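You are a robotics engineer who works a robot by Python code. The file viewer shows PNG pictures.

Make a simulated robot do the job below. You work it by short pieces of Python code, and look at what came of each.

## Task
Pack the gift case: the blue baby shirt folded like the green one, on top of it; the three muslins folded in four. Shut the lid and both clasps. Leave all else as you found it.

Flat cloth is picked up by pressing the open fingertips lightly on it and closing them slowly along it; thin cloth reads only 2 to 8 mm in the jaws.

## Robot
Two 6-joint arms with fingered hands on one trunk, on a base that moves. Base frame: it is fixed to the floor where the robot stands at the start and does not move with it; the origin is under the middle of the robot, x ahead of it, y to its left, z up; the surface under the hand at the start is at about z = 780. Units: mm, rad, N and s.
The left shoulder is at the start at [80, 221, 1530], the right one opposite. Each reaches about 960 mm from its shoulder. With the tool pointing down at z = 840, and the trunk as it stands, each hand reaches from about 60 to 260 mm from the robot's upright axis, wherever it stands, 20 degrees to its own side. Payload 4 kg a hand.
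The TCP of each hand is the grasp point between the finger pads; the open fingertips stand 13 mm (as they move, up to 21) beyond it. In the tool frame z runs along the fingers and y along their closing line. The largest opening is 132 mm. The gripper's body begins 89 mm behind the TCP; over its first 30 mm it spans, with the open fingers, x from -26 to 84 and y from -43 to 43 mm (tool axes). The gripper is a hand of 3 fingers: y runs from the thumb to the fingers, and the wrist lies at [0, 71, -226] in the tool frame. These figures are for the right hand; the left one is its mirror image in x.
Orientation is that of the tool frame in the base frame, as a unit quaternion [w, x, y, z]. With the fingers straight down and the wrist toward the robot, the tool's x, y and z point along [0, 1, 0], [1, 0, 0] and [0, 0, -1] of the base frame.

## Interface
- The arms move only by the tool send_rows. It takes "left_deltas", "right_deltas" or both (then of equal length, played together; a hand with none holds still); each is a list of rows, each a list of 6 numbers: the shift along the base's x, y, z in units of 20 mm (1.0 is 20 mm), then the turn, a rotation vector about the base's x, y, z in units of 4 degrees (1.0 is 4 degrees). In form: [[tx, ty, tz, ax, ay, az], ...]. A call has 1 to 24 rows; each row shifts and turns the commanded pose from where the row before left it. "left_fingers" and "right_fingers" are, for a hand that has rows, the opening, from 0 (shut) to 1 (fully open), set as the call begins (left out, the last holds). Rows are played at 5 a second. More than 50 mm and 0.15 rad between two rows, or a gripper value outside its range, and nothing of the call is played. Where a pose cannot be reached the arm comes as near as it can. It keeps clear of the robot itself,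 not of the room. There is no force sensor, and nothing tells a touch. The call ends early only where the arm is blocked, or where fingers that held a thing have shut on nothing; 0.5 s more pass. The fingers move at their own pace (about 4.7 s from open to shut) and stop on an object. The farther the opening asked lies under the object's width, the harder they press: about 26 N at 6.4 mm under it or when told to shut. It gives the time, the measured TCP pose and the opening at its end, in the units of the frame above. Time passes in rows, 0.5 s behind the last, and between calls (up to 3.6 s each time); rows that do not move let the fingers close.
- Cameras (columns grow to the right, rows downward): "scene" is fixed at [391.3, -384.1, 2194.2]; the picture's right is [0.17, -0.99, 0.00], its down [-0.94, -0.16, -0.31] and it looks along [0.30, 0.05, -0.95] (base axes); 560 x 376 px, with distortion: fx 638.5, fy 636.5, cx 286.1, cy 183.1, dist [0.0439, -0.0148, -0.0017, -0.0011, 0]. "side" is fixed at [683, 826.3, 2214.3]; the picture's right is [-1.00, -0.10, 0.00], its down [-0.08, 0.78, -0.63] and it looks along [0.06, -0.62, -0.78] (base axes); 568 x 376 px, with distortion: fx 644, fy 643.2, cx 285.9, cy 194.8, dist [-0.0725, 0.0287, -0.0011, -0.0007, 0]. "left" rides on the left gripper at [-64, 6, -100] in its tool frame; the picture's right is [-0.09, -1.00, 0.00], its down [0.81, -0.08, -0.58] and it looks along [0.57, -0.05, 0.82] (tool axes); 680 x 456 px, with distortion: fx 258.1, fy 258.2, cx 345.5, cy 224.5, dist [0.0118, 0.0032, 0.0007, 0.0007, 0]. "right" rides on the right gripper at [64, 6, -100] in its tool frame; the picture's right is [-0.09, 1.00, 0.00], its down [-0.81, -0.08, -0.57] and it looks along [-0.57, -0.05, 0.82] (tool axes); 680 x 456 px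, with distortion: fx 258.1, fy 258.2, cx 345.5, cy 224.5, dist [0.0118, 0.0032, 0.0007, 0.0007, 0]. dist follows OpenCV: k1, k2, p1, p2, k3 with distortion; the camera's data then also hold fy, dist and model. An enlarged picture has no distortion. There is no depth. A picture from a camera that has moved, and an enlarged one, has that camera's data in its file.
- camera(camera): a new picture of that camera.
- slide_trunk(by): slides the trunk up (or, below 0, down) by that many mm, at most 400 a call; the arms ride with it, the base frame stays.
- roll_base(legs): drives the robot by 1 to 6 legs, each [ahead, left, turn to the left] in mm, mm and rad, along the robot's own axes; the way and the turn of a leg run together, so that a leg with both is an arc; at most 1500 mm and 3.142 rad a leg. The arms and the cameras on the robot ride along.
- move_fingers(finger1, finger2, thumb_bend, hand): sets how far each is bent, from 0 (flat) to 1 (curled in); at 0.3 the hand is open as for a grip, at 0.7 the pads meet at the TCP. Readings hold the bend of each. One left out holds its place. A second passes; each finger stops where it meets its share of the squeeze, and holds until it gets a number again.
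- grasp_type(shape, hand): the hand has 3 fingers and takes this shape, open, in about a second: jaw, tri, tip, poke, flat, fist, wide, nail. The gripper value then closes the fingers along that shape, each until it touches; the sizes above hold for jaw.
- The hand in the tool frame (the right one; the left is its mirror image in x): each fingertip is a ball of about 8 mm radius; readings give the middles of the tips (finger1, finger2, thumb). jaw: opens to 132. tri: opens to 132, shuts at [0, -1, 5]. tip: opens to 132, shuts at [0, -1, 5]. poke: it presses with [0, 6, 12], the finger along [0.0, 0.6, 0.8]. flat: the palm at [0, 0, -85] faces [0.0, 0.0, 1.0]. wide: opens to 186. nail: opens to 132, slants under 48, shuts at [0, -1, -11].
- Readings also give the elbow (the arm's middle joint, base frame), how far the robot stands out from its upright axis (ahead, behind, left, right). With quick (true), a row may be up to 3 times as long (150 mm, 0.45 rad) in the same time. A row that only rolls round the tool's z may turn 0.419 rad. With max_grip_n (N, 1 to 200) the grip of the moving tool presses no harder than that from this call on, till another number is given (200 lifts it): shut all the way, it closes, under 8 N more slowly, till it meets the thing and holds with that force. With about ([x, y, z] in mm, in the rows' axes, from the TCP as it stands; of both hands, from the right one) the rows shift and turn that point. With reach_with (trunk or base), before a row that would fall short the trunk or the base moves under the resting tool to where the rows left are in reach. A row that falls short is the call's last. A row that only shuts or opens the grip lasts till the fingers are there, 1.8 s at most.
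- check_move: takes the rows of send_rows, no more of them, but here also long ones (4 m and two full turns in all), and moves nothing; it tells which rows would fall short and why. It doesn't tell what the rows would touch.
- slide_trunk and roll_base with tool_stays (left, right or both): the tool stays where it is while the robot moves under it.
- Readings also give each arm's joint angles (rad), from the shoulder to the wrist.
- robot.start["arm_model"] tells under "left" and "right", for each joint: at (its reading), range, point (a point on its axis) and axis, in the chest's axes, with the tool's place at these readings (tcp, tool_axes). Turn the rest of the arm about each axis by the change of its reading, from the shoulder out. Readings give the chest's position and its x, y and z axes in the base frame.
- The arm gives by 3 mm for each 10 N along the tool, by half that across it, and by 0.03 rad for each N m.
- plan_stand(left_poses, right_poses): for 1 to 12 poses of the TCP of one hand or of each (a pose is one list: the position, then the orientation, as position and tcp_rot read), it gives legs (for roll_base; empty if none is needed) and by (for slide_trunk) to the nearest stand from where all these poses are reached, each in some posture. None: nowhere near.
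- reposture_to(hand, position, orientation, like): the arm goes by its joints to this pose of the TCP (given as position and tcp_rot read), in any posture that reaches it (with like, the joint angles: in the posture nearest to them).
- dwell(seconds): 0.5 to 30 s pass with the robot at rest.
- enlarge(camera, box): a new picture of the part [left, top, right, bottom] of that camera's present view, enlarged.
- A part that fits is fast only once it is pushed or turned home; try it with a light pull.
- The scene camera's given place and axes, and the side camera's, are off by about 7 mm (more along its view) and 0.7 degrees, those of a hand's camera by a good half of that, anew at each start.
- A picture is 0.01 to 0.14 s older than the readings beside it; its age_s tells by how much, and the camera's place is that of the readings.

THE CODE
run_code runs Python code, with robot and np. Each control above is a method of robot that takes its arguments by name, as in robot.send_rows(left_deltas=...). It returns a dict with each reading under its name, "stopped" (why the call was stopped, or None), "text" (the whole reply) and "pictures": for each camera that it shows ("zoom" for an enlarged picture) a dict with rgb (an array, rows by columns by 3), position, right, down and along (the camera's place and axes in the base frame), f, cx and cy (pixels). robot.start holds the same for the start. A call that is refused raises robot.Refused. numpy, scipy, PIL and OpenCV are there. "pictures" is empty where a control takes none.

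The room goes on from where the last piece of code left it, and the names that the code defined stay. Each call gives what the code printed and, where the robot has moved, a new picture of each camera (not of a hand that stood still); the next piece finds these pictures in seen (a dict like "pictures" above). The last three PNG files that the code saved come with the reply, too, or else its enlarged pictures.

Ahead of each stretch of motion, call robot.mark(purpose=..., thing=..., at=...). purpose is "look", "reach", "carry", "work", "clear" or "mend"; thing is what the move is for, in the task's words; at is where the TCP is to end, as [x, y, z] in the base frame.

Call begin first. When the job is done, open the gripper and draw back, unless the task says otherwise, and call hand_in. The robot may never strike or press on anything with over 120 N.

Request:
begin()

```text
The code runs in /workdir/runs/start0.
t: 0.0
left_position: [556.2, 110.5, 878.8]
left_tcp_rot: [0.0, 0.707, 0.707, 0.0]
left_opening: 131.8
left_shape: jaw
left_bend: [0.3, 0.3, 0.3]
left_fingertips: [[-12.5, 74.5, 4.3], [12.1, 74.7, 5.6], [-0.2, -75.2, 4.4]]
left_joint angles: [-0.199, 0.574, 0.0, 0.723, 0.14, -1.979, 0.209]
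left_elbow: [311.0, 174.0, 1235.0]
right_position: [556.8, -267.0, 878.6]
right_tcp_rot: [-0.001, 0.707, 0.707, -0.001]
right_opening: 131.8
right_shape: jaw
right_bend: [0.3, 0.3, 0.3]
right_fingertips: [[12.2, 73.7, 4.8], [-11.9, 74.0, 5.5], [-0.6, -74.9, 3.8]]
right_joint angles: [0.084, 0.534, 0.0, 0.791, -0.059, -2.019, -0.091]
right_elbow: [303.0, -240.0, 1226.0]
trunk travel left (down, up): [-782.0, 58.0]
robot x, y, heading: [-1.3, -1.1, -0.003]
stands out: [690.0, 290.0, 300.0, 310.0]
chest position: [5.0, -0.6, 1529.7]
chest axes: [[1.0, 0.0, -0.0032], [0.0, 1.0, 0.0004], [0.0032, -0.0004, 1.0]]
at 0 s; pictures: scene, right, left, side
```

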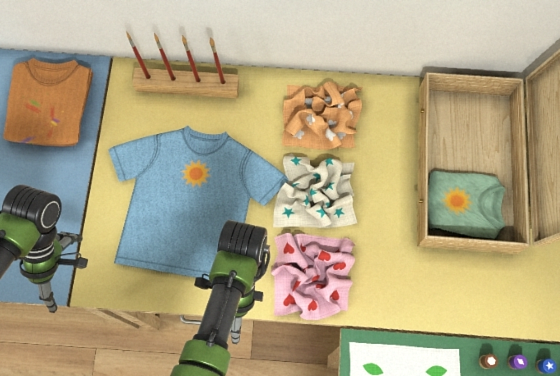

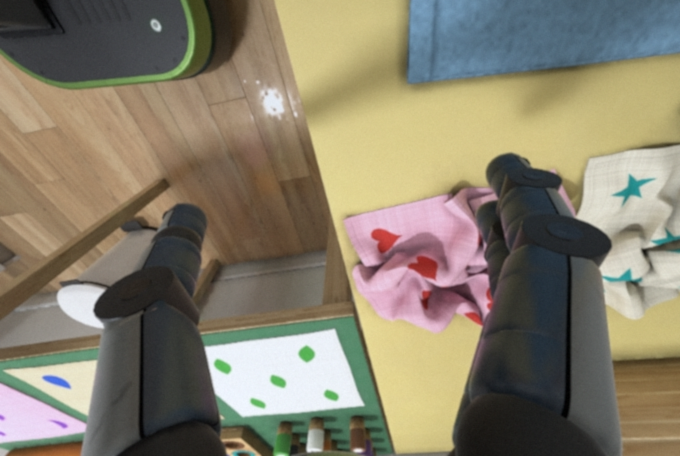

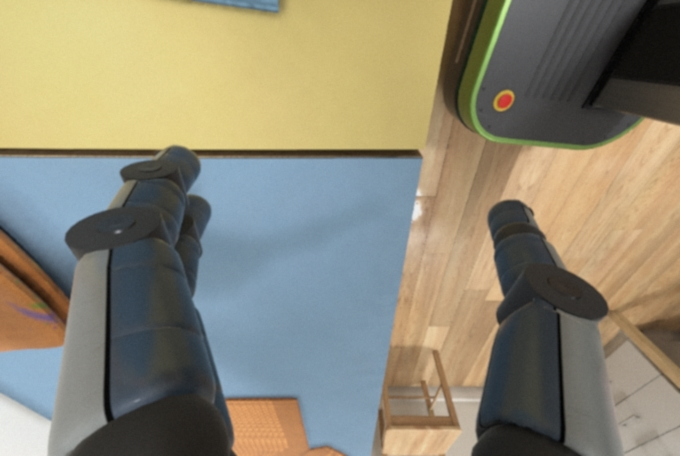

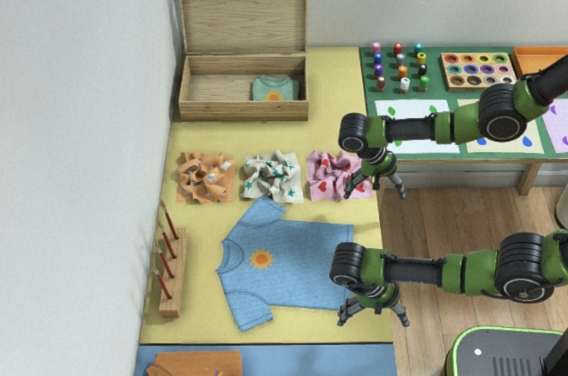

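```python
import numpy as np, json
from PIL import Image
print(robot.start.keys())
print(robot.start['arm_model'])
print({k:(v if k!='rgb' else v.shape) for k,v in robot.start['pictures']['scene'].items()})
a=robot.enlarge(camera='scene',box=[400,50,560,270])
print({k:(v if k!='rgb' else v.shape) for k,v in a['pictures']['zoom'].items()})
b=robot.enlarge(camera='scene',box=[250,60,400,330])
c=robot.enlarge(camera='scene',box=[90,100,310,300])
```

```text
dict_keys(['stopped', 'text', 't', 'left_position', 'left_tcp_rot', 'left_opening', 'left_shape', 'left_bend', 'left_fingertips', 'left_joint angles', 'left_elbow', 'right_position', 'right_tcp_rot', 'right_opening', 'right_shape', 'right_bend', 'right_fingertips', 'right_joint angles', 'right_elbow', 'trunk travel left (down, up)', 'robot x, y, heading', 'stands out', 'chest position', 'chest axes', 'pictures', 'arm_model'])
{'left': {'at': [-0.19967, 0.57386, 0.0, 0.72326, 0.13893, -1.97938, 0.20961], 'range': [[-1.8675, 1.8675], [-1.15192, 2.16421], [0.0, 0.0], [0.03491, 2.56563], [-2.86234, 2.86234], [-2.00713, 2.00713], [-3.00197, 3.00197]], 'point': [[74.7, 221.5, 103.9], [75.0, 221.5, 0.3], [135.2, 209.3, -94.0], [306.7, 174.7, -293.3], [400.2, 155.8, -359.1], [619.8, 111.3, -421.2], [575.2, 111.3, -475.1]], 'axis': [[-0.0032, 0.0004, 1.0], [-0.1983, -0.9801, -0.0002], [0.0, 0.0, 0.0], [-0.1983, -0.9801, -0.0002], [-0.9445, 0.1911, 0.2672], [-0.1602, -0.9781, 0.1332], [0.6384, 0.0003, 0.7697]], 'slides': [False, False, False, False, False, False, False], 'tcp': [550.4, 111.2, -647.2], 'tool_axes': [[0.0, 1.0, -0.0004], [1.0, 0.0, 0.0057], [0.0057, -0.0004, -1.0]]}, 'right': {'at': [0.08378, 0.53442, 0.0, 0.79063, -0.06004, -2.019, -0.09041], 'range': [[-1.8675, 1.8675], [-1.15192, 2.16421], [0.0, 0.0], [0.03491,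 2.56563], [-2.86234, 2.86234], [-2.00713, 2.00713], [-3.00197, 3.00197]], 'point': [[74.7, -220.1, 104.1], [75.0, -220.2, 0.5], [132.4, -225.0, -96.1], [298.9, -239.0, -302.2], [395.7, -247.2, -365.3], [620.6, -266.1, -421.1], [575.9, -266.1, -475.0]], 'axis': [[0.0032, -0.0004, -1.0], [-0.0837, -0.9965, 0.0001], [0.0, 0.0, 0.0], [-0.0837, -0.9965, 0.0001], [0.9673, -0.0813, -0.2401], [-0.0693, -0.9959, 0.0583], [-0.6389, -0.0006, -0.7693]], 'slides': [False, False, False, False, False, False, False], 'tcp': [551.1, -266.3, -647.1], 'tool_axes': [[-0.0002, 1.0, -0.0006], [1.0, 0.0002, 0.0051], [0.0051, -0.0006, -1.0]]}}
{'position': array([ 391.3, -384.1, 2194.2]), 'right': array([ 0.1664, -0.9861,  0.    ]), 'down': array([-0.9379, -0.1583, -0.3086]), 'along': array([ 0.3043,  0.0513, -0.9512]), 'f': 638.5, 'cx': 286.1, 'cy': 183.1, 'fy': 636.5, 'dist': array([ 0.0439, -0.0148, -0.0017, -0.0011,  0.    ]), 'model': 'radial', 'age_s': 0.018, 'rgb': (376, 560, 3)}
{'position': array([ 391.3, -384.1, 2194.2]), 'right': array([ 0.1664, -0.9861,  0.    ]), 'down': array([-0.9379, -0.1583, -0.3086]), 'along': array([ 0.3043,  0.0513, -0.9512]), 'f': 1089.4, 'cx': 67.0, 'cy': 226.8, 'age_s': 0.018, 'rgb': (375, 560, 3)}
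at 0 s; pictures: 002_zoom.png, 003_zoom.png, 004_zoom.png
```

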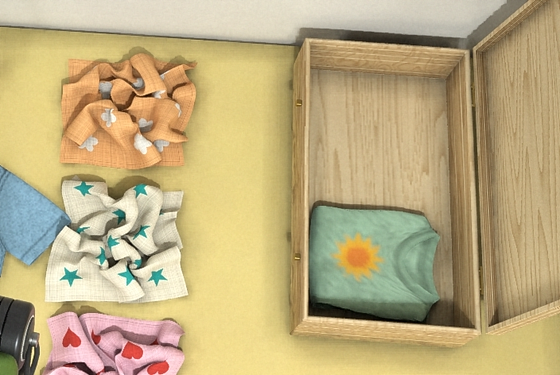

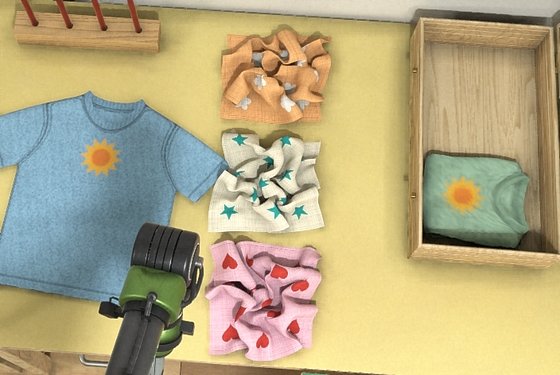

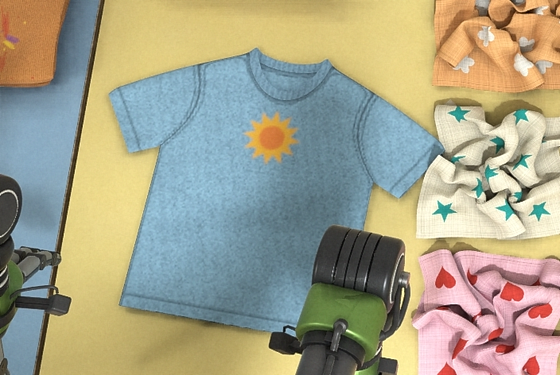

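```python
a=robot.enlarge(camera='scene',box=[415,160,535,250])
b=robot.enlarge(camera='side',box=[170,0,330,130])
c=robot.enlarge(camera='side',box=[235,60,315,115])
```

```text
at 0 s; pictures: 005_zoom.png, 006_zoom.png, 007_zoom.png
```

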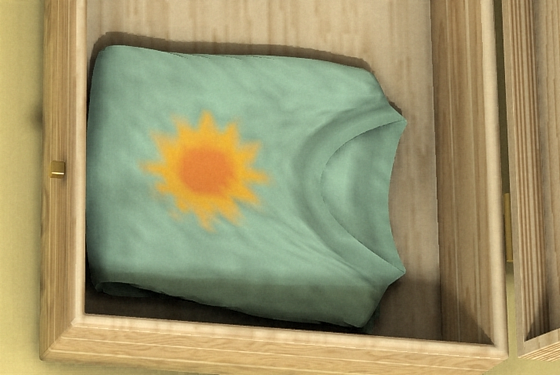

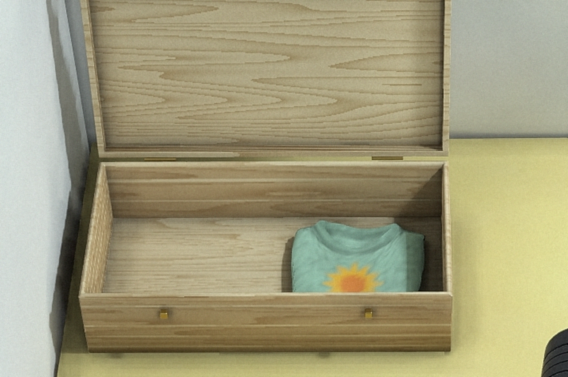

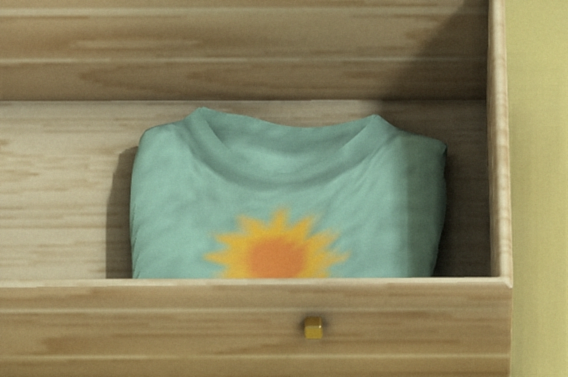

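```python
import cv2
from scipy.spatial.transform import Rotation as Rot
def camK(p):
    return np.array([[p['f'],0,p['cx']],[0,p.get('fy',p['f']),p['cy']],[0,0,1.]])
def camD(p):
    return np.array(p['dist'],float) if 'dist' in p and p['dist'] is not None else np.zeros(5)
def camR(p): return np.array([p['right'],p['down'],p['along']],float)
def ray(p,u,v):
    n=cv2.undistortPoints(np.array([[[u,v]]],float),camK(p),camD(p))[0,0]
    d=camR(p).T@np.array([n[0],n[1],1.]); return np.array(p['position'],float),d/np.linalg.norm(d)
def onz(p,u,v,z=780):
    o,d=ray(p,u,v); return o+d*(z-o[2])/d[2]
def proj(p,P):
    P=np.atleast_2d(np.array(P,float)); c=(P-np.array(p['position']))@camR(p).T
    x=c[:,0]/c[:,2]; y=c[:,1]/c[:,2]; k1,k2,p1,p2,k3=camD(p); r2=x*x+y*y
    s=1+k1*r2+k2*r2*r2+k3*r2**3
    xd=x*s+2*p1*x*y+p2*(r2+2*x*x); yd=y*s+p1*(r2+2*y*y)+2*p2*x*y
    K=camK(p); out=np.stack([K[0,0]*xd+K[0,2],K[1,1]*yd+K[1,2]],1); out[c[:,2]<=1]=-1e4
    return out
def tri(*obs):
    A=np.zeros((3,3));b=np.zeros(3);rs=[]
    for p,u,v in obs:
        o,d=ray(p,u,v);M=np.eye(3)-np.outer(d,d);A+=M;b+=M@o;rs.append((o,M))
    X=np.linalg.solve(A,b); return X.round(1),[round(float(np.linalg.norm(M@(X-o))),1) for o,M in rs]
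def top(p,x0,x1,y0,y1,z=780,s=1.5,grid=50,name=None):
    # up = +x, left = +y
    xs=np.arange(x1,x0,-1/s); ys=np.arange(y1,y0,-1/s)
    X,Y=np.meshgrid(xs,ys,indexing='ij')
    uv=proj(p,np.stack([X.ravel(),Y.ravel(),np.full(X.size,z)],1)).reshape(*X.shape,2).astype(np.float32)
    im=cv2.remap(np.ascontiguousarray(p['rgb']),uv[...,0],uv[...,1],cv2.INTER_CUBIC)
    if grid:
        ov=im.copy()
        for x in range(int(np.ceil(x0/grid))*grid,int(x1)+1,grid):
            r=int(round((x1-x)*s)); cv2.line(ov,(0,r),(im.shape[1],r),(0,0,0),1)
        for y in range(int(np.ceil(y0/grid))*grid,int(y1)+1,grid):
            c=int(round((y1-y)*s)); cv2.line(ov,(c,0),(c,im.shape[0]),(0,0,0),1)
        im=cv2.addWeighted(ov,0.25,im,0.75,0)
        for x in range(int(np.ceil(x0/grid))*grid,int(x1)+1,grid):
            r=int(round((x1-x)*s)); cv2.putText(im,str(x),(1,r-2),0,0.4,(200,0,0),1)
        for y in range(int(np.ceil(y0/grid))*grid,int(y1)+1,grid):
            c=int(round((y1-y)*s)); cv2.putText(im,str(y),(c+1,11),0,0.4,(200,0,0),1)
    if name: Image.fromarray(im).save(name)
    return im
S0=robot.start['pictures']['scene']; D0=robot.start['pictures']['side']
top(S0,400,1250,-1100,250,s=1.0,name='top_scene.png');top(D0,400,1250,-1100,250,s=1.0,name='top_side.png')
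```

```text
at 0 s; pictures: top_scene.png, top_side.png
```

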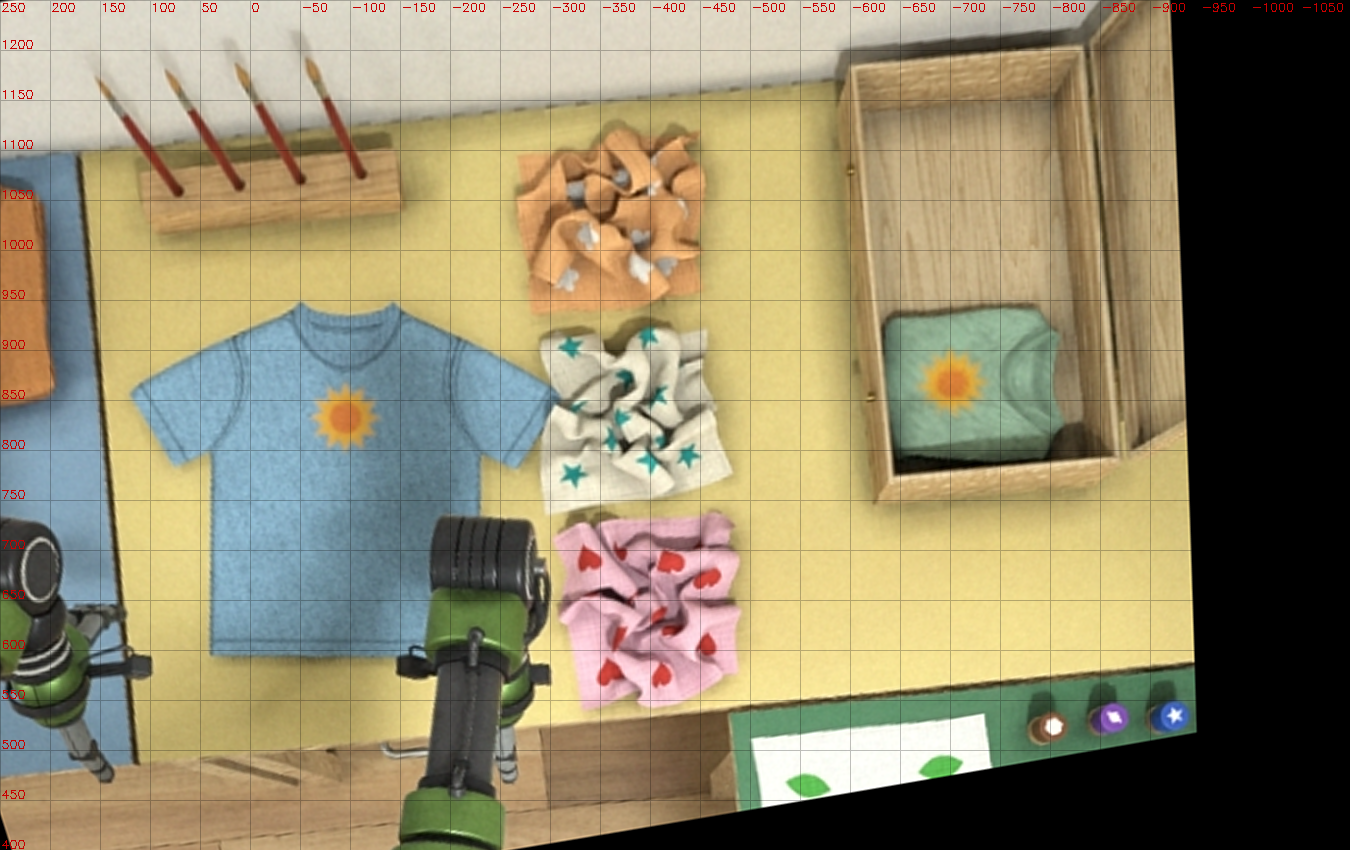

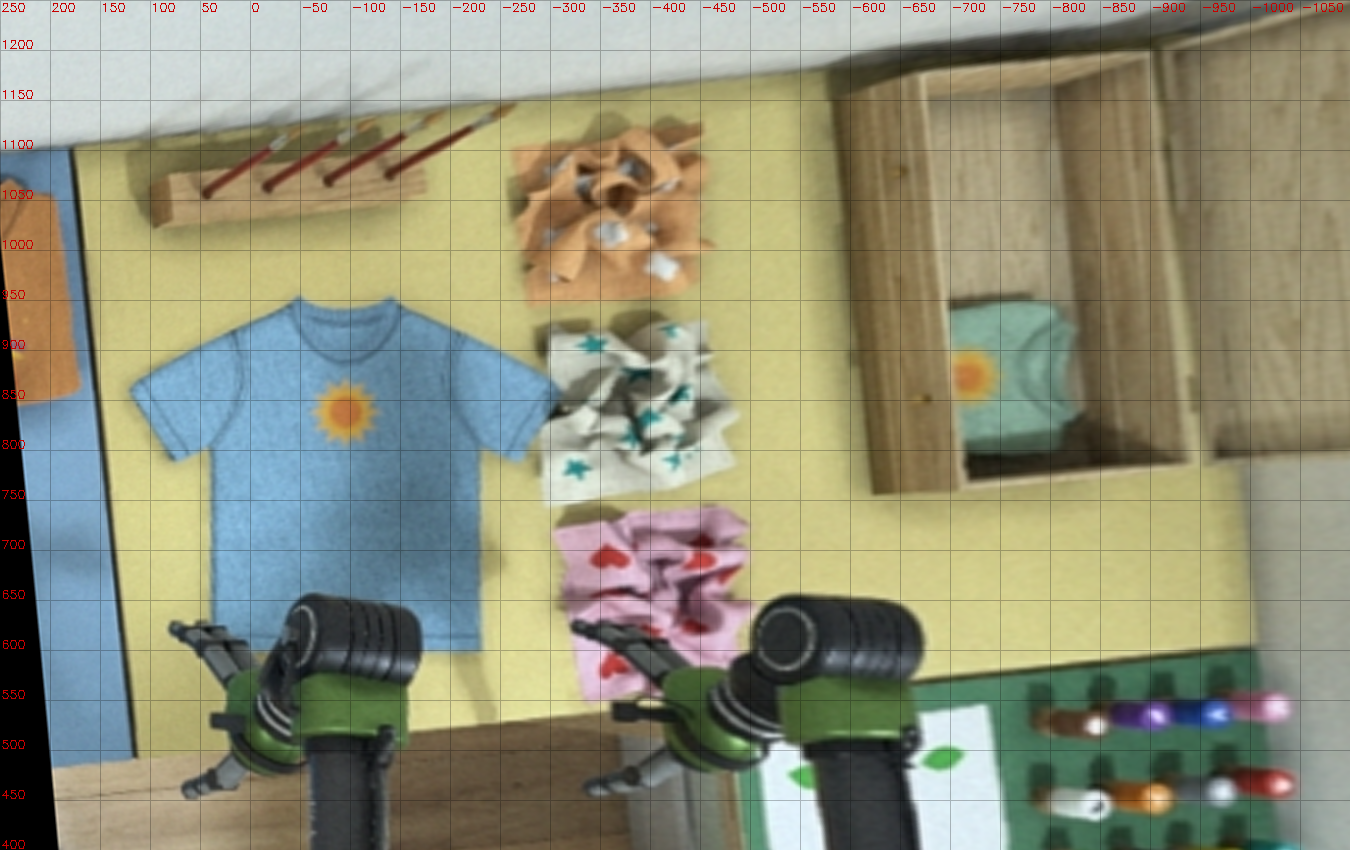

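```python
a=robot.enlarge(camera='scene',box=[262,145,366,235])
b=robot.enlarge(camera='scene',box=[165,118,255,178])
c=robot.enlarge(camera='side',box=[350,130,568,376])
```

```text
at 0 s; pictures: 008_zoom.png, 009_zoom.png, 010_zoom.png
```

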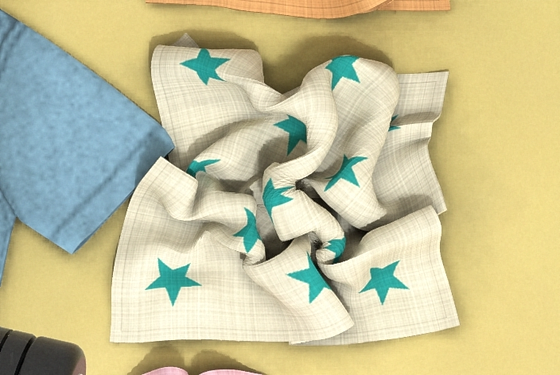

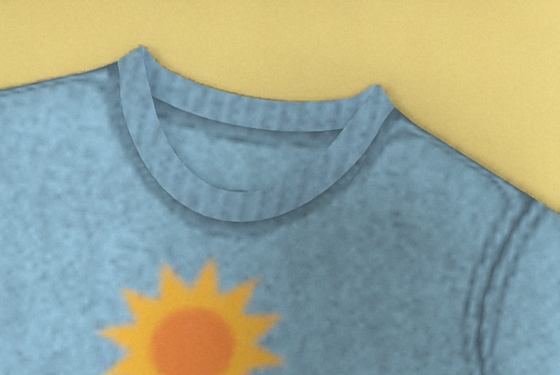

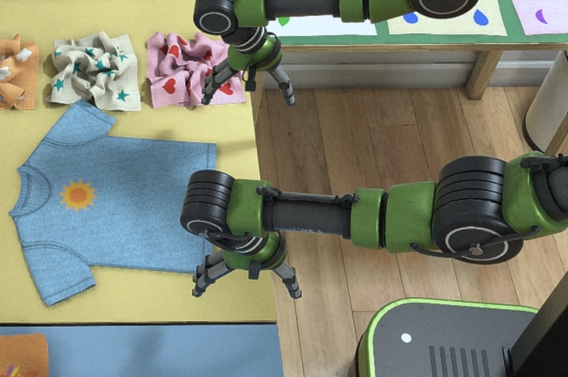

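```python
Za=robot.enlarge(camera='scene',box=[400,45,560,265])['pictures']['zoom']
Zb=robot.enlarge(camera='side',box=[170,30,320,130])['pictures']['zoom']
def up(p,k,name,box=None):
    im=p['rgb']
    if box: im=im[box[1]:box[3],box[0]:box[2]]
    Image.fromarray(cv2.resize(np.ascontiguousarray(im),None,fx=k,fy=k,interpolation=cv2.INTER_CUBIC)).save(name)
up(Za,2,'a.png');up(Zb,2,'b.png')
```

```text
at 0 s; pictures: a.png, b.png
```

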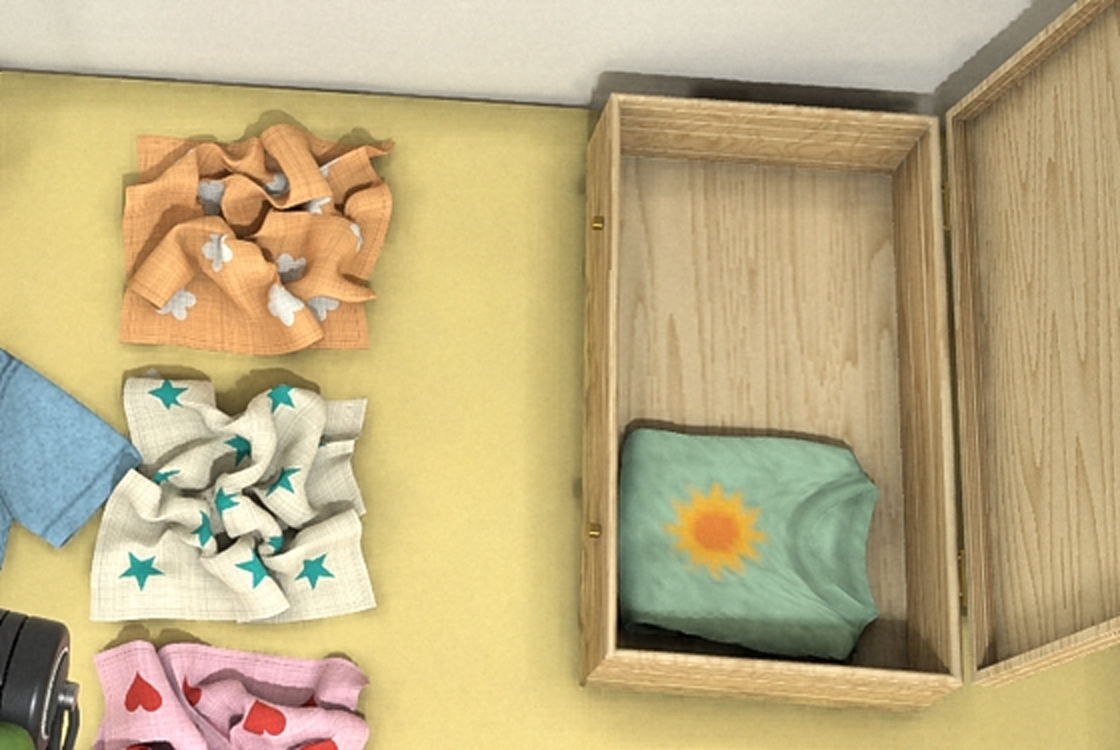

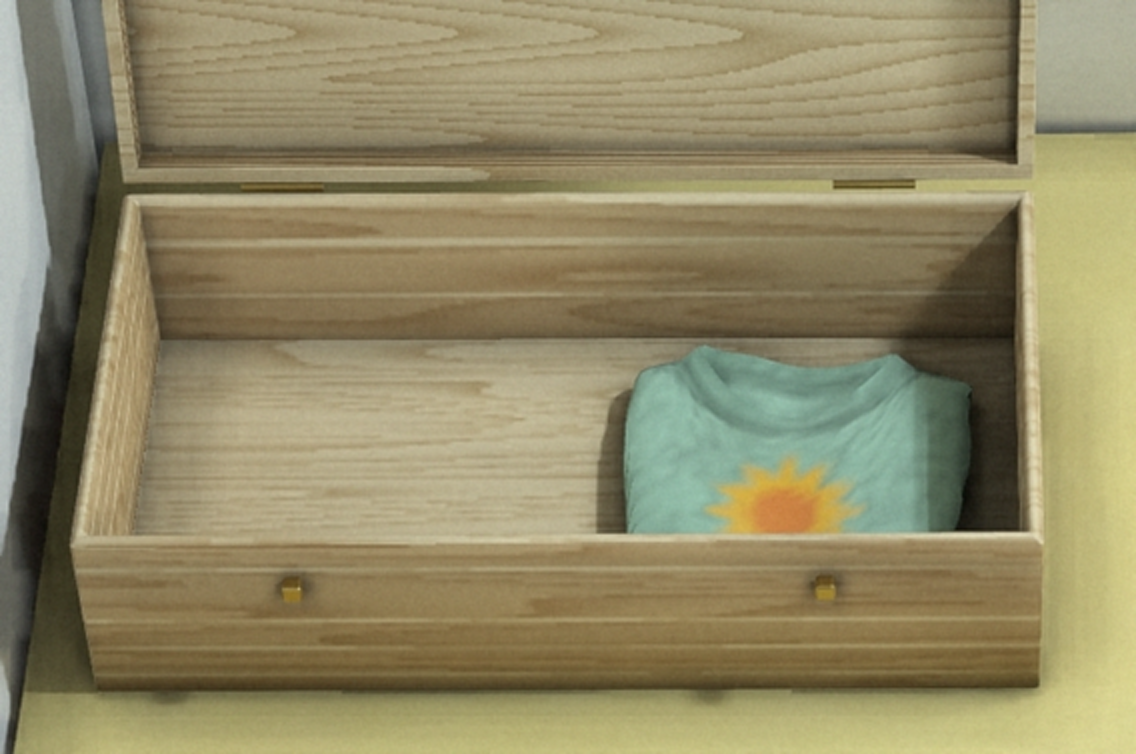

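```python
def T2(a,b): return tri((Za,a[0]/2,a[1]/2),(Zb,b[0]/2,b[1]/2))
print('far-front top',T2((611,94),(72,544)))
print('near-front top',T2((607,657),(1042,541)))
print('near-back top',T2((961,680),(1031,193)))
print('far-back top',T2((937,117),(126,196)))
print('near-front bottom',T2((583,686),(1039,686)))
print('far-back floor',T2((893,172),(160,340)))
print('catch far',T2((596,222),(291,592)),'near',T2((594,531),(825,590)))
print('green sun',T2((714,529),(785,512)))
print('green collar',T2((879,487),(706,346)),T2((879,617),(895,354)))
print('lid near-bottom',T2((975,680),(1034,176)),'far',T2((948,112),(124,182)))
print('base front corner', onz(D0,448,350,300), onz(D0,480,325,300))
Rp=robot.start['pictures']['right'];Lp=robot.start['pictures']['left']
print('hem R corner',onz(Rp,408,83),'hem L corner',onz(Lp,279,12))
print('table corner',onz(Lp,421,152), onz(Rp,352,300))
print(tri((S0,*proj(S0,[597,38,780])[0]),(Lp,279,12)))
```

```text
far-front top (array([1148.9, -590.8,  849.1]), [3.9, 3.9])
near-front top (array([ 751.5, -626.7,  854.1]), [3.5, 3.5])
near-back top (array([ 773.2, -847.1,  854.4]), [3.1, 3.1])
far-back top (array([1170.2, -813.9,  847.1]), [4.2, 4.2])
near-front bottom (array([ 751., -628.,  770.]), [3.0, 3.0])
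far-back floor (array([1164. , -809.1,  770.1]), [3.3, 3.3])
catch far (array([1060.7, -593.3,  828.4]), [3.2, 3.2]) near (array([ 840.1, -614.2,  830.3]), [3.3, 3.3])
green sun (array([ 866.9, -699.7,  792.9]), [3.1, 3.1])
green collar (array([ 915.1, -807.6,  789.7]), [2.1, 2.1]) (array([ 828.7, -815.9,  783.7]), [4.6, 4.6])
lid near-bottom (array([ 773. , -854.2,  858.4]), [2.6, 2.6]) far (array([1172.5, -819.7,  850.5]), [3.5, 3.5])
base front corner [ 249.89731059 -111.9662124   300.        ] [ 138.8087108  -211.42734809  300.        ]
hem R corner [ 602.91017325 -229.30700017  780.        ] hem L corner [603.27373483  35.16110727 780.        ]
table corner [497.0808268 110.0209265 780.       ] [ 548.08080112 -449.96462121  780.        ]
(array([598.2,  35.3, 790.9]), [2.8, 2.8])
at 0 s; pictures: none, as the robot has not moved
```

```python
from scipy.optimize import least_squares
AM=robot.start['arm_model']
def fk(h,q):
    m=AM[h]; R=np.eye(3); t=np.zeros(3); pts=[]
    for i in range(7):
        ax=np.array(m['axis'][i]); p=np.array(m['point'][i]); pts.append(R@p+t)
        if np.linalg.norm(ax)<.5: continue
        ax=ax/np.linalg.norm(ax); a=q[i]-m['at'][i]
        Kx=np.array([[0,-ax[2],ax[1]],[ax[2],0,-ax[0]],[-ax[1],ax[0],0]])
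        Ri=np.eye(3)+np.sin(a)*Kx+(1-np.cos(a))*Kx@Kx; ti=p-Ri@p
        t=R@ti+t; R=R@Ri
    return R@np.array(m['tcp'])+t, R@np.array(m['tool_axes']).T, np.array(pts)
IDX=[0,1,3,4,5,6]
def ik(h,P,Rm,stand,q0=None):
    # stand = (x,y,heading,chest z)
    Rz=Rot.from_euler('z',stand[2]).as_matrix(); c=np.array([stand[0],stand[1],stand[3]])+Rz@np.array([6,0,0])
    Pc=Rz.T@(np.array(P)-c); Rc=Rz.T@Rm
    rg=np.array(AM[h]['range'])[IDX]
    q0=np.array(AM[h]['at'] if q0 is None else q0,float)
    def f(x):
        q=np.zeros(7);q[IDX]=x; p,R,_=fk(h,q)
        return np.r_[p-Pc,200*Rot.from_matrix(R@Rc.T).as_rotvec()]
    r=least_squares(f,np.clip(q0[IDX],rg[:,0]+1e-3,rg[:,1]-1e-3),bounds=(rg[:,0],rg[:,1]),max_nfev=40)
    q=np.zeros(7);q[IDX]=r.x
    marg=np.min(np.minimum(r.x-rg[:,0],rg[:,1]-r.x))
    return q,np.linalg.norm(r.fun),marg
R0=np.array([[0,1,0],[1,0,0],[0,0,-1.]]).T
def ori(yaw=0,tilt=0,tdir=0):
    # yaw: deg of tool y from +x; tilt: deg fingers lean toward the direction tdir (deg)
    R=Rot.from_euler('z',yaw,degrees=True).as_matrix()@R0
    d=np.radians(tdir); ax=np.array([np.sin(d),-np.cos(d),0])
    return Rot.from_rotvec(ax*np.radians(tilt)).as_matrix()@R
print(ori(0,30,0)[:,2])
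for cz in (1530,1400,1280):
  for x in (600,750,950):
    q=None;out=[]
    for yaw in range(0,200,30):
        q,e,m=ik('right',[x,-200,795],ori(yaw),(100,0,0,cz),q); out.append(f'{yaw}:{e:.0f}/{m:.2f}')
    q=None
    for yaw in range(-30,-200,-30):
        q,e,m=ik('right',[x,-200,795],ori(yaw),(100,0,0,cz),q); out.append(f'{yaw}:{e:.0f}/{m:.2f}')
    print(cz,x,' '.join(out))
```

```text
[ 0.5        0.        -0.8660254]
1530 600 0:0/0.23 30:0/0.25 60:0/0.36 90:0/0.57 120:0/0.87 150:0/0.86 180:3/0.00 -30:0/0.26 -60:0/0.39 -90:0/0.62 -120:0/0.94 -150:0/0.73 -180:17/0.00
1530 750 0:68/0.18 30:64/0.18 60:53/0.18 90:36/0.18 120:17/0.18 150:1/0.18 180:4/0.00 -30:63/0.18 -60:51/0.18 -90:34/0.18 -120:15/0.18 -150:0/0.06 -180:8/0.00
1530 950 0:188/0.18 30:184/0.18 60:174/0.18 90:159/0.18 120:144/0.18 150:132/0.18 180:127/0.15 -30:184/0.18 -60:173/0.18 -90:158/0.18 -120:142/0.18 -150:131/0.18 -180:127/0.15
1400 600 0:62/0.00 30:48/0.00 60:7/0.00 90:0/0.24 120:0/0.56 150:0/0.62 180:8/0.00 -30:42/0.00 -60:0/0.01 -90:0/0.30 -120:0/0.62 -150:0/0.51 -180:24/0.00
1400 750 0:15/0.18 30:11/0.18 60:0/0.00 90:19/0.00 120:42/0.00 150:62/0.00 180:71/0.00 -30:10/0.18 -60:2/0.00 -90:22/0.00 -120:45/0.00 -150:64/0.00 -180:72/0.00
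1400 950 0:136/0.18 30:132/0.18 60:119/0.18 90:101/0.18 120:82/0.18 150:66/0.18 180:60/0.00 -30:131/0.18 -60:118/0.18 -90:99/0.18 -120:80/0.18 -150:65/0.18 -180:61/0.00
1280 600 0:120/0.00 30:118/0.00 60:123/0.00 90:142/0.00 120:166/0.00 150:187/0.00 180:198/0.00 -30:118/0.00 -60:126/0.00 -90:146/0.00 -120:170/0.00 -150:191/0.00 -180:200/0.00
1280 750 0:18/0.00 30:22/0.00 60:36/0.00 90:57/0.00 120:80/0.00 150:101/0.00 180:110/0.00 -30:25/0.00 -60:38/0.00 -90:60/0.00 -120:83/0.00 -150:103/0.00 -180:112/0.00
1280 950 0:104/0.18 30:99/0.18 60:85/0.18 90:65/0.18 120:43/0.18 150:25/0.18 180:20/0.00 -30:98/0.18 -60:83/0.18 -90:63/0.18 -120:41/0.18 -150:24/0.18 -180:24/0.00
at 0 s; pictures: none, as the robot has not moved
```

```python
def rotm(ax,a):
    Kx=np.array([[0,-ax[2],ax[1]],[ax[2],0,-ax[0]],[-ax[1],ax[0],0]])
    return np.eye(3)+np.sin(a)*Kx+(1-np.cos(a))*Kx@Kx
Z={}
for h in ('left','right'):
    m=AM[h]; R=np.eye(3);t=np.zeros(3);axs=[];pts=[]
    for i in range(7):
        ax=np.array(m['axis'][i],float); p=np.array(m['point'][i]); pts.append(R@p+t)
        if np.linalg.norm(ax)<.5: axs.append(ax); continue
        ax/=np.linalg.norm(ax); axs.append(R@ax); Ri=rotm(ax,-m['at'][i]); t=R@(p-Ri@p)+t; R=R@Ri
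    Z[h]=dict(ax=np.array(axs),pt=np.array(pts),tcp=R@np.array(m['tcp'])+t,R=R@np.array(m['tool_axes']).T)
    print(h);print(Z[h]['ax'].round(3));print(Z[h]['pt'].round(1));print(Z[h]['tcp'].round(1));print(Z[h]['R'].round(3))
```

```text
left
[[-0.003  0.     1.   ]
 [ 0.    -1.     0.   ]
 [ 0.     0.     0.   ]
 [ 0.    -1.     0.   ]
 [-0.003  0.     1.   ]
 [-0.    -1.     0.   ]
 [-0.003  0.001  1.   ]]
[[ 7.470e+01  2.215e+02  1.039e+02]
 [ 7.500e+01  2.215e+02  3.000e-01]
 [ 7.540e+01  2.214e+02 -1.122e+02]
 [ 1.141e+02  2.213e+02 -3.746e+02]
 [ 7.650e+01  2.213e+02 -4.842e+02]
 [ 7.730e+01  2.211e+02 -7.167e+02]
 [ 7.760e+01  2.211e+02 -7.867e+02]]
[ 168.9  221.  -934.7]
[[ 0.     0.764  0.645]
 [ 1.     0.    -0.   ]
 [-0.001  0.645 -0.764]]
right
[[ 0.003 -0.    -1.   ]
 [-0.    -1.     0.   ]
 [ 0.     0.     0.   ]
 [-0.    -1.     0.   ]
 [ 0.003 -0.    -1.   ]
 [-0.    -1.     0.   ]
 [ 0.003 -0.    -1.   ]]
[[ 7.470e+01 -2.201e+02  1.041e+02]
 [ 7.500e+01 -2.202e+02  5.000e-01]
 [ 7.540e+01 -2.202e+02 -1.120e+02]
 [ 1.142e+02 -2.203e+02 -3.744e+02]
 [ 7.660e+01 -2.204e+02 -4.840e+02]
 [ 7.740e+01 -2.205e+02 -7.165e+02]
 [ 7.770e+01 -2.205e+02 -7.865e+02]]
[ 169.  -220.7 -934.5]
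[[ 0.     0.764  0.645]
 [ 1.     0.    -0.   ]
 [-0.     0.645 -0.764]]
at 0 s; pictures: none, as the robot has not moved
```

```python
def Rz(a): c,s=np.cos(a),np.sin(a); return np.array([[c,-s,0],[s,c,0],[0,0,1.]])
def Ry(a): c,s=np.cos(a),np.sin(a); return np.array([[c,0,s],[0,1,0],[-s,0,c]])
RG=np.array(AM['left']['range'])
def aik(h,P,Rm,stand):
    # returns list of (q,margin,reach slack); stand=(x,y,heading,chest z)
    z=Z[h]; s=1 if h=='left' else -1
    Rb=Rz(stand[2]); c=np.array([stand[0],stand[1],stand[3]])+Rb@np.array([6,0,0])
    Pc=Rb.T@(np.array(P,float)-c); Rc=Rb.T@Rm
    wt=z['R'].T@(z['pt'][5]-z['tcp']); W=Pc+Rc@wt; d=W-z['pt'][1]
    psi=np.arctan2(d[1],d[0]); r=np.hypot(d[0],d[1]); D=np.hypot(r,d[2])
    u=z['pt'][3]-z['pt'][1]; f=z['pt'][5]-z['pt'][3]
    L1=np.hypot(u[0],u[2]);L2=np.hypot(f[0],f[2]); a1=np.arctan2(u[0],-u[2]); a2=np.arctan2(f[0],-f[2])
    slack=L1+L2-D
    if slack<0: return [(None,-1,slack)]
    e=np.arccos(np.clip((D*D-L1*L1-L2*L2)/(2*L1*L2),-1,1)); th=np.arctan2(r,-d[2])-np.arctan2(L2*np.sin(e),L1+L2*np.cos(e))
    q2=th-a1; q4=e+a1-a2
    M=(Rz(psi)@Ry(-(q2+q4))).T@Rc@z['R'].T
    out=[]
    for sg in (1,-1):
        b=sg*np.arccos(np.clip(M[2,2],-1,1)); a=np.arctan2(sg*M[1,2],sg*M[0,2]); g=np.arctan2(sg*M[2,1],-sg*M[2,0])
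        q=np.array([s*psi,q2,0,q4,s*a,-b,s*g]); mg=np.minimum(q-RG[:,0],RG[:,1]-q)[IDX].min()
        out.append((q,mg,slack))
    return out
print(aik('left',robot.start['left_position'],R0,(-1.3,-1.1,-.003,1529.7)))
print(aik('right',robot.start['right_position'],R0,(-1.3,-1.1,-.003,1529.7)))
def scan(h,P,stand,tilt=0,tdir=0):
    o=[]
    for yaw in range(-180,180,30):
        r=aik(h,P,ori(yaw,tilt,tdir),stand)[0]
        o.append(f'{yaw}:'+('  -- ' if r[0] is None else f'{r[1]:5.2f}'))
    return ' '.join(o)
for cz in (1400,1300,1200):
  for x in (600,750,950,1100):
    print(cz,x,scan('right',[x,-200,795],(150,-50,0,cz)))
print('tilt 25')
for cz in (1400,1300,1200):
  for x in (600,750,950,1100):
    print(cz,x,scan('right',[x,-200,795],(150,-50,0,cz),25,0))
```

```text
[(array([-0.1950086 ,  0.59101663,  0.        ,  0.68036154,  0.13704617,
       -1.9597981 ,  0.20436965]), np.float64(0.04733189761597778), np.float64(19.70944363031151)), (array([-0.1950086 ,  0.59101663,  0.        ,  0.68036154, -3.00454648,
        1.9597981 , -2.937223  ]), np.float64(-0.14220648027283156), np.float64(19.70944363031151))]
[(array([ 0.07961302,  0.55529576,  0.        ,  0.74141225, -0.05797131,
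       -1.9959293 , -0.08714644]), np.float64(0.01120070165108844), np.float64(25.13031098148224)), (array([0.07961302, 0.55529576, 0.        , 0.74141225, 3.08362134,
       1.9959293 , 3.05444621]), np.float64(-0.22128134382850195), np.float64(25.13031098148224))]
1400 600 -180: 0.14 -150: 0.34 -120: 0.70 -90: 0.36 -60: 0.05 -30:-0.18 0:-0.31 30:-0.29 60:-0.13 90: 0.13 120: 0.46 150: 0.74
1400 750 -180: 0.05 -150: 0.40 -120: 0.76 -90: 0.46 -60: 0.20 -30: 0.04 0:-0.02 30:-0.00 60: 0.10 90: 0.32 120: 0.60 150: 0.73
1400 950 -180:  --  -150:  --  -120:  --  -90:  --  -60:  --  -30:  --  0:  --  30:  --  60:  --  90:  --  120:  --  150:  -- 
1400 1100 -180:  --  -150:  --  -120:  --  -90:  --  -60:  --  -30:  --  0:  --  30:  --  60:  --  90:  --  120:  --  150:  -- 
1300 600 -180: 0.08 -150: 0.25 -120: 0.46 -90: 0.14 -60:-0.17 -30:-0.43 0:-0.59 30:-0.56 60:-0.36 90:-0.08 120: 0.23 150: 0.49
1300 750 -180: 0.02 -150: 0.30 -120: 0.53 -90: 0.24 -60:-0.04 -30:-0.26 0:-0.37 30:-0.34 60:-0.17 90: 0.09 120: 0.38 150: 0.58
1300 950 -180: 0.02 -150: 0.42 -120:  --  -90:  --  -60:  --  -30:  --  0:  --  30:  --  60:  --  90:  --  120:  --  150:  -- 
1300 1100 -180:  --  -150:  --  -120:  --  -90:  --  -60:  --  -30:  --  0:  --  30:  --  60:  --  90:  --  120:  --  150:  -- 
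1200 600 -180: 0.03 -150: 0.17 -120: 0.20 -90:-0.07 -60:-0.36 -30:-0.64 0:-0.86 30:-0.81 60:-0.56 90:-0.28 120: 0.01 150: 0.26
1200 750 -180:-0.01 -150: 0.23 -120: 0.30 -90: 0.05 -60:-0.23 -30:-0.48 0:-0.63 30:-0.58 60:-0.37 90:-0.10 120: 0.18 150: 0.41
1200 950 -180:-0.02 -150: 0.38 -120: 0.57 -90:  --  -60:  --  -30:  --  0:  --  30:  --  60:  --  90:  --  120: 0.33 150: 0.60
1200 1100 -180:  --  -150:  --  -120:  --  -90:  --  -60:  --  -30:  --  0:  --  30:  --  60:  --  90:  --  120:  --  150:  -- 
tilt 25
1400 600 -180: 0.67 -150: 0.63 -120: 0.67 -90: 0.69 -60: 0.42 -30: 0.18 0: 0.05 30: 0.05 60: 0.17 90: 0.41 120: 0.73 150: 0.71
1400 750 -180: 0.35 -150: 0.70 -120: 1.04 -90: 0.76 -60: 0.45 -30: 0.24 0: 0.14 30: 0.16 60: 0.30 90: 0.54 120: 0.87 150: 1.05
1400 950 -180: 0.53 -150: 0.50 -120:  --  -90:  --  -60:  --  -30:  --  0:  --  30:  --  60:  --  90:  --  120:  --  150: 0.35
1400 1100 -180:  --  -150:  --  -120:  --  -90:  --  -60:  --  -30:  --  0:  --  30:  --  60:  --  90:  --  120:  --  150:  -- 
1300 600 -180: 0.37 -150: 0.37 -120: 0.38 -90: 0.41 -60: 0.18 -30:-0.09 0:-0.24 30:-0.23 60:-0.07 90: 0.20 120: 0.45 150: 0.41
1300 750 -180: 0.15 -150: 0.49 -120: 0.76 -90: 0.54 -60: 0.22 -30:-0.02 0:-0.14 30:-0.11 60: 0.06 90: 0.34 120: 0.68 150: 0.76
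1300 950 -180: 0.13 -150: 0.68 -120: 0.93 -90: 0.74 -60: 0.43 -30:  --  0:  --  30:  --  60:  --  90: 0.58 120: 0.83 150: 0.98
1300 1100 -180:  --  -150:  --  -120:  --  -90:  --  -60:  --  -30:  --  0:  --  30:  --  60:  --  90:  --  120:  --  150:  -- 
1200 600 -180: 0.13 -150: 0.12 -120: 0.14 -90: 0.19 -60:-0.08 -30:-0.37 0:-0.55 30:-0.52 60:-0.30 90: 0.00 120: 0.22 150: 0.17
1200 750 -180: 0.06 -150: 0.37 -120: 0.55 -90: 0.33 -60:-0.00 -30:-0.27 0:-0.40 30:-0.36 60:-0.15 90: 0.15 120: 0.49 150: 0.54
1200 950 -180: 0.03 -150: 0.50 -120: 0.89 -90: 0.58 -60: 0.33 -30: 0.18 0: 0.14 30: 0.16 60: 0.25 90: 0.47 120: 0.76 150: 0.78
1200 1100 -180:  --  -150:  --  -120:  --  -90:  --  -60:  --  -30:  --  0:  --  30:  --  60:  --  90:  --  120:  --  150:  --
at 0 s; pictures: none, as the robot has not moved
```

```python
a=robot.enlarge(camera='right',box=[385,10,505,100])
b=robot.enlarge(camera='right',box=[335,140,520,340])
c=robot.enlarge(camera='scene',box=[0,40,110,160])
```

```text
at 0 s; pictures: 013_zoom.png, 014_zoom.png, 015_zoom.png
```

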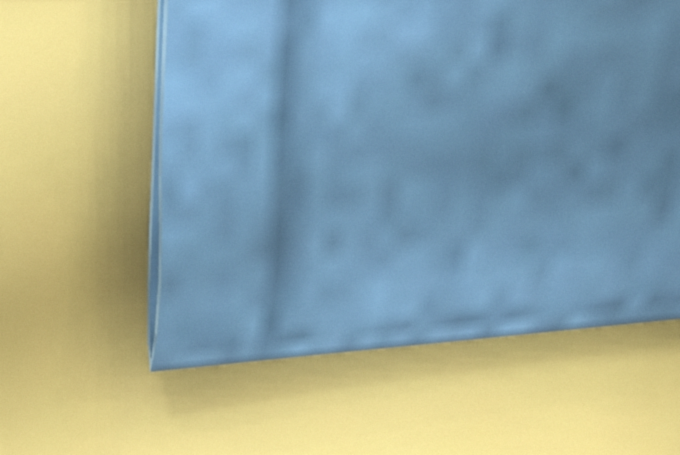

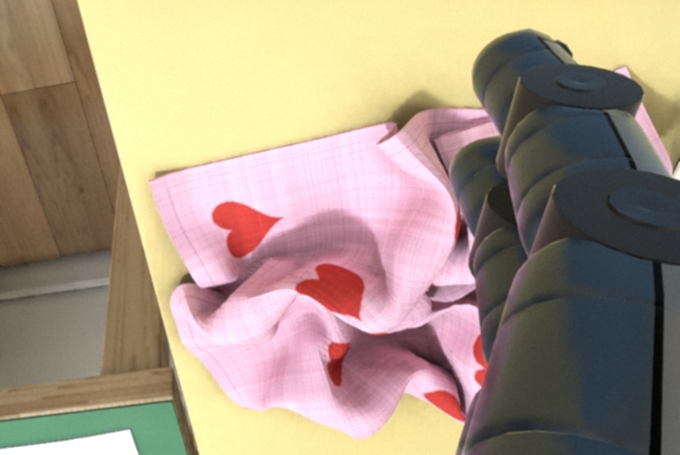

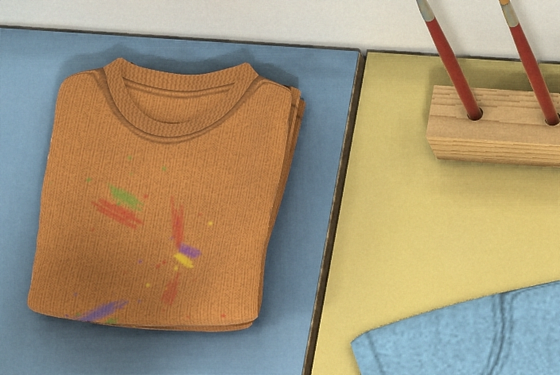

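```python
print('white dot',tri((Rp,155.5,25),(D0,478,352)))
for z in (250,300,350):
    print(z,[onz(Rp,*uv,z).round() for uv in [(210,30),(205,65),(185,80),(120,84),(50,83),(15,60)]])
    print(z,[onz(Lp,*uv,z).round() for uv in [(487,5),(460,95),(470,130),(510,145),(600,143),(635,125)]])
a=robot.enlarge(camera='scene',box=[80,280,380,376])
b=robot.enlarge(camera='left',box=[380,0,680,220])
c=robot.enlarge(camera='right',box=[0,0,380,380])
```

```text
white dot (array([ 141.4, -137.4,  247.3]), [2.8, 2.8])
250 [array([ 262., -155.,  250.]), array([ 223., -218.,  250.]), array([ 162., -244.,  250.]), array([  -1., -239.,  250.]), array([-167., -224.,  250.]), array([-209., -175.,  250.])]
250 [array([267., -44., 250.]), array([263., 128., 250.]), array([205., 210., 250.]), array([ 78., 240., 250.]), array([-165.,  213.,  250.]), array([-224.,  160.,  250.])]
300 [array([ 283., -158.,  300.]), array([ 247., -217.,  300.]), array([ 189., -241.,  300.]), array([  38., -237.,  300.]), array([-116., -223.,  300.]), array([-156., -177.,  300.])]
300 [array([287., -38., 300.]), array([283., 123., 300.]), array([230., 198., 300.]), array([112., 226., 300.]), array([-115.,  201.,  300.]), array([-170.,  152.,  300.])]
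350 [array([ 303., -161.,  350.]), array([ 270., -216.,  350.]), array([ 217., -238.,  350.]), array([  77., -234.,  350.]), array([ -66., -221.,  350.]), array([-103., -179.,  350.])]
350 [array([308., -32., 350.]), array([304., 117., 350.]), array([254., 187., 350.]), array([145., 213., 350.]), array([-65., 190., 350.]), array([-116.,  144.,  350.])]
at 0 s; pictures: 016_zoom.png, 017_zoom.png, 018_zoom.png
```

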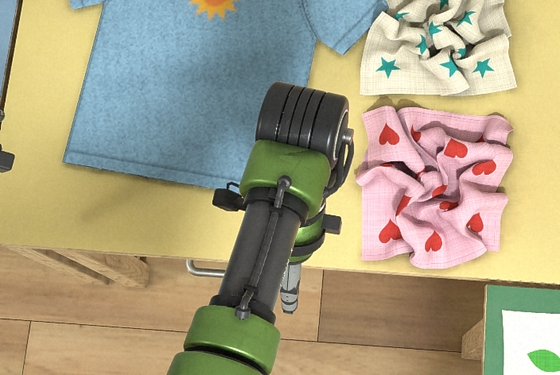

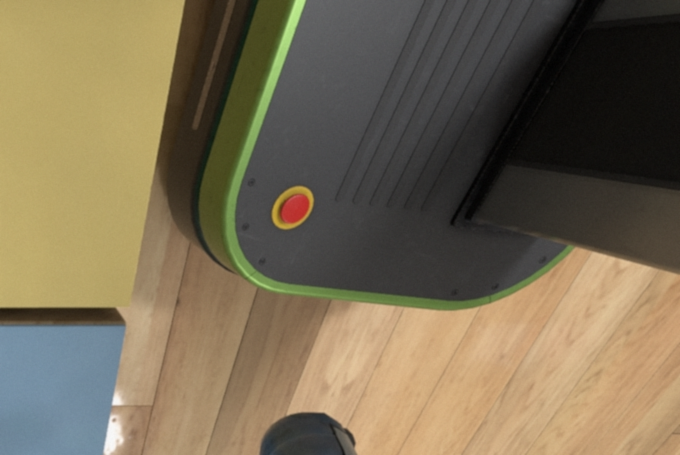

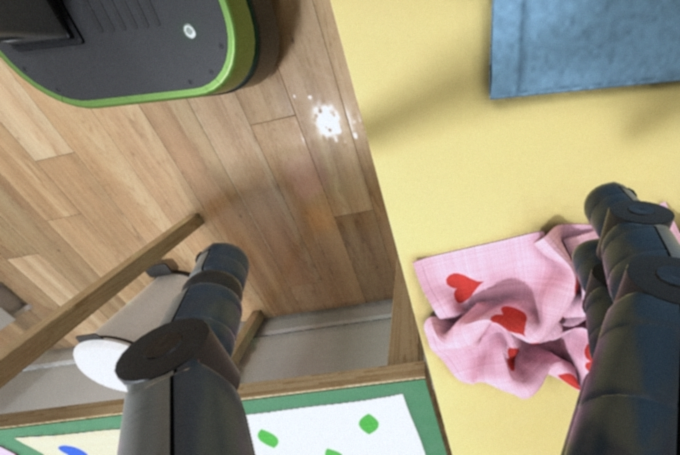

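```python
print('green leg',onz(Rp,165,185,0).round(),onz(D0,524,193,0).round(),'left leg',onz(S0,158,328,0).round(),'handle',onz(S0,186,320,700).round())
from scipy.spatial.transform import Slerp
def mg(h,P,Rm,stand):
    r=aik(h,P,Rm,stand)[0]
    return f'{r[1]:5.2f}/{r[2]:4.0f}'
for st in [(185,-80,0,1380),(185,-80,0,1320),(185,-80,0,1260)]:
    print(st)
    for P,yaw,tl in [((612,20,795),140,0),((612,20,795),120,0),((610,40,950),140,20),((600,60,1160),140,30),((600,60,1160),140,45),((600,60,1160),140,60),((780,60,980),140,25),((930,60,810),140,0),((930,60,810),120,0),((930,60,810),90,0),((930,-190,810),90,0),((680,-250,800),90,0),((680,130,800),90,0)]:
        print(P,yaw,tl,mg('left',P,ori(yaw,tl),st))
```

```text
green leg [-231. -619.    0.] [ -202. -1051.     0.] left leg [516.  72.   0.] handle [ 504. -132.  700.]
(185, -80, 0, 1380)
(612, 20, 795) 140 0  0.36/ 252
(612, 20, 795) 120 0  0.66/ 242
(610, 40, 950) 140 20  0.15/ 396
(600, 60, 1160) 140 30 -0.27/ 536
(600, 60, 1160) 140 45 -0.31/ 549
(600, 60, 1160) 140 60 -0.25/ 527
(780, 60, 980) 140 25  0.49/ 290
(930, 60, 810) 140 0  0.64/  20
(930, 60, 810) 120 0  0.38/   4
(930, 60, 810) 90 0 -1.00/ -27
(930, -190, 810) 90 0 -1.00/ -71
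(680, -250, 800) 90 0  0.81/  88
(680, 130, 800) 90 0  0.23/ 173
(185, -80, 0, 1320)
(612, 20, 795) 140 0  0.30/ 296
(612, 20, 795) 120 0  0.51/ 285
(610, 40, 950) 140 20  0.02/ 436
(600, 60, 1160) 140 30 -0.30/ 543
(600, 60, 1160) 140 45 -0.39/ 575
(600, 60, 1160) 140 60 -0.38/ 571
(780, 60, 980) 140 25  0.40/ 317
(930, 60, 810) 140 0  0.61/  47
(930, 60, 810) 120 0  0.76/  31
(930, 60, 810) 90 0 -1.00/  -2
(930, -190, 810) 90 0 -1.00/ -47
(680, -250, 800) 90 0  0.66/ 120
(680, 130, 800) 90 0  0.10/ 209
(185, -80, 0, 1260)
(612, 20, 795) 140 0  0.25/ 336
(612, 20, 795) 120 0  0.38/ 324
(610, 40, 950) 140 20 -0.08/ 469
(600, 60, 1160) 140 30 -0.35/ 530
(600, 60, 1160) 140 45 -0.40/ 579
(600, 60, 1160) 140 60 -0.46/ 599
(780, 60, 980) 140 25  0.33/ 337
(930, 60, 810) 140 0  0.53/  70
(930, 60, 810) 120 0  0.64/  53
(930, 60, 810) 90 0  0.42/  20
(930, -190, 810) 90 0 -1.00/ -27
(680, -250, 800) 90 0  0.53/ 147
(680, 130, 800) 90 0 -0.02/ 241
at 0 s; pictures: none, as the robot has not moved
```

```python
def best(h,P,st,yaws,tilts):
    b=(-9,)
    for yw in yaws:
        for tl in tilts:
            r=aik(h,P,ori(yw,tl),st)[0]
            sc=min(r[1],r[2]/100)
            if sc>b[0]: b=(round(float(sc),2),yw,tl)
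    return b
for x in (60,100,140,185):
  for cz in (1300,1380,1460):
    st=(x,-80,0,cz)
    print(st,'grasp',best('left',(612,22,795),st,[135,145],[0]),'hang',best('left',(580,55,1140),st,[100,120,135,150],[0,15,30,45]),best('left',(620,55,1140),st,[100,120,135,150],[0,15,30,45]),'end',best('left',(900,55,810),st,[120,135,150],[0]))
r=aik('left',(600,60,1160),ori(140,30),(185,-80,0,1380));print(r)
```

```text
(60, -80, 0, 1300) grasp (0.45, 135, 0) hang (0.04, 120, 30) (0.14, 135, 30) end (-1.0, 120, 0)
(60, -80, 0, 1380) grasp (0.55, 135, 0) hang (0.12, 150, 15) (0.2, 120, 30) end (-1.0, 120, 0)
(60, -80, 0, 1460) grasp (0.67, 135, 0) hang (0.25, 120, 15) (0.36, 135, 15) end (-1.0, 150, 0)
(100, -80, 0, 1300) grasp (0.43, 135, 0) hang (-0.06, 120, 30) (0.04, 120, 30) end (0.1, 150, 0)
(100, -80, 0, 1380) grasp (0.53, 135, 0) hang (0.06, 135, 15) (0.12, 150, 15) end (-1.0, 120, 0)
(100, -80, 0, 1460) grasp (0.64, 135, 0) hang (0.15, 120, 15) (0.25, 120, 15) end (-1.0, 120, 0)
(140, -80, 0, 1300) grasp (0.41, 135, 0) hang (-0.18, 120, 30) (-0.06, 120, 30) end (0.38, 150, 0)
(140, -80, 0, 1380) grasp (0.5, 135, 0) hang (-0.06, 120, 15) (0.06, 135, 15) end (0.12, 150, 0)
(140, -80, 0, 1460) grasp (0.61, 135, 0) hang (0.05, 150, 0) (0.15, 120, 15) end (-1.0, 120, 0)
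(185, -80, 0, 1300) grasp (0.38, 135, 0) hang (-0.31, 100, 30) (-0.19, 120, 30) end (0.66, 120, 0)
(185, -80, 0, 1380) grasp (0.47, 135, 0) hang (-0.16, 120, 15) (-0.07, 120, 15) end (0.42, 150, 0)
(185, -80, 0, 1460) grasp (0.58, 135, 0) hang (0.01, 135, 0) (0.05, 150, 0) end (0.06, 150, 0)
[(array([-0.20392183,  0.04005621,  0.        ,  2.84039496,  0.24890953,
       -1.74582876,  2.71096298]), np.float64(-0.27476495571550563), np.float64(535.5973305880001)), (array([-0.20392183,  0.04005621,  0.        ,  2.84039496, -2.89268312,
        1.74582876, -0.43062967]), np.float64(-0.27476495571550563), np.float64(535.5973305880001))]
at 0 s; pictures: none, as the robot has not moved
```

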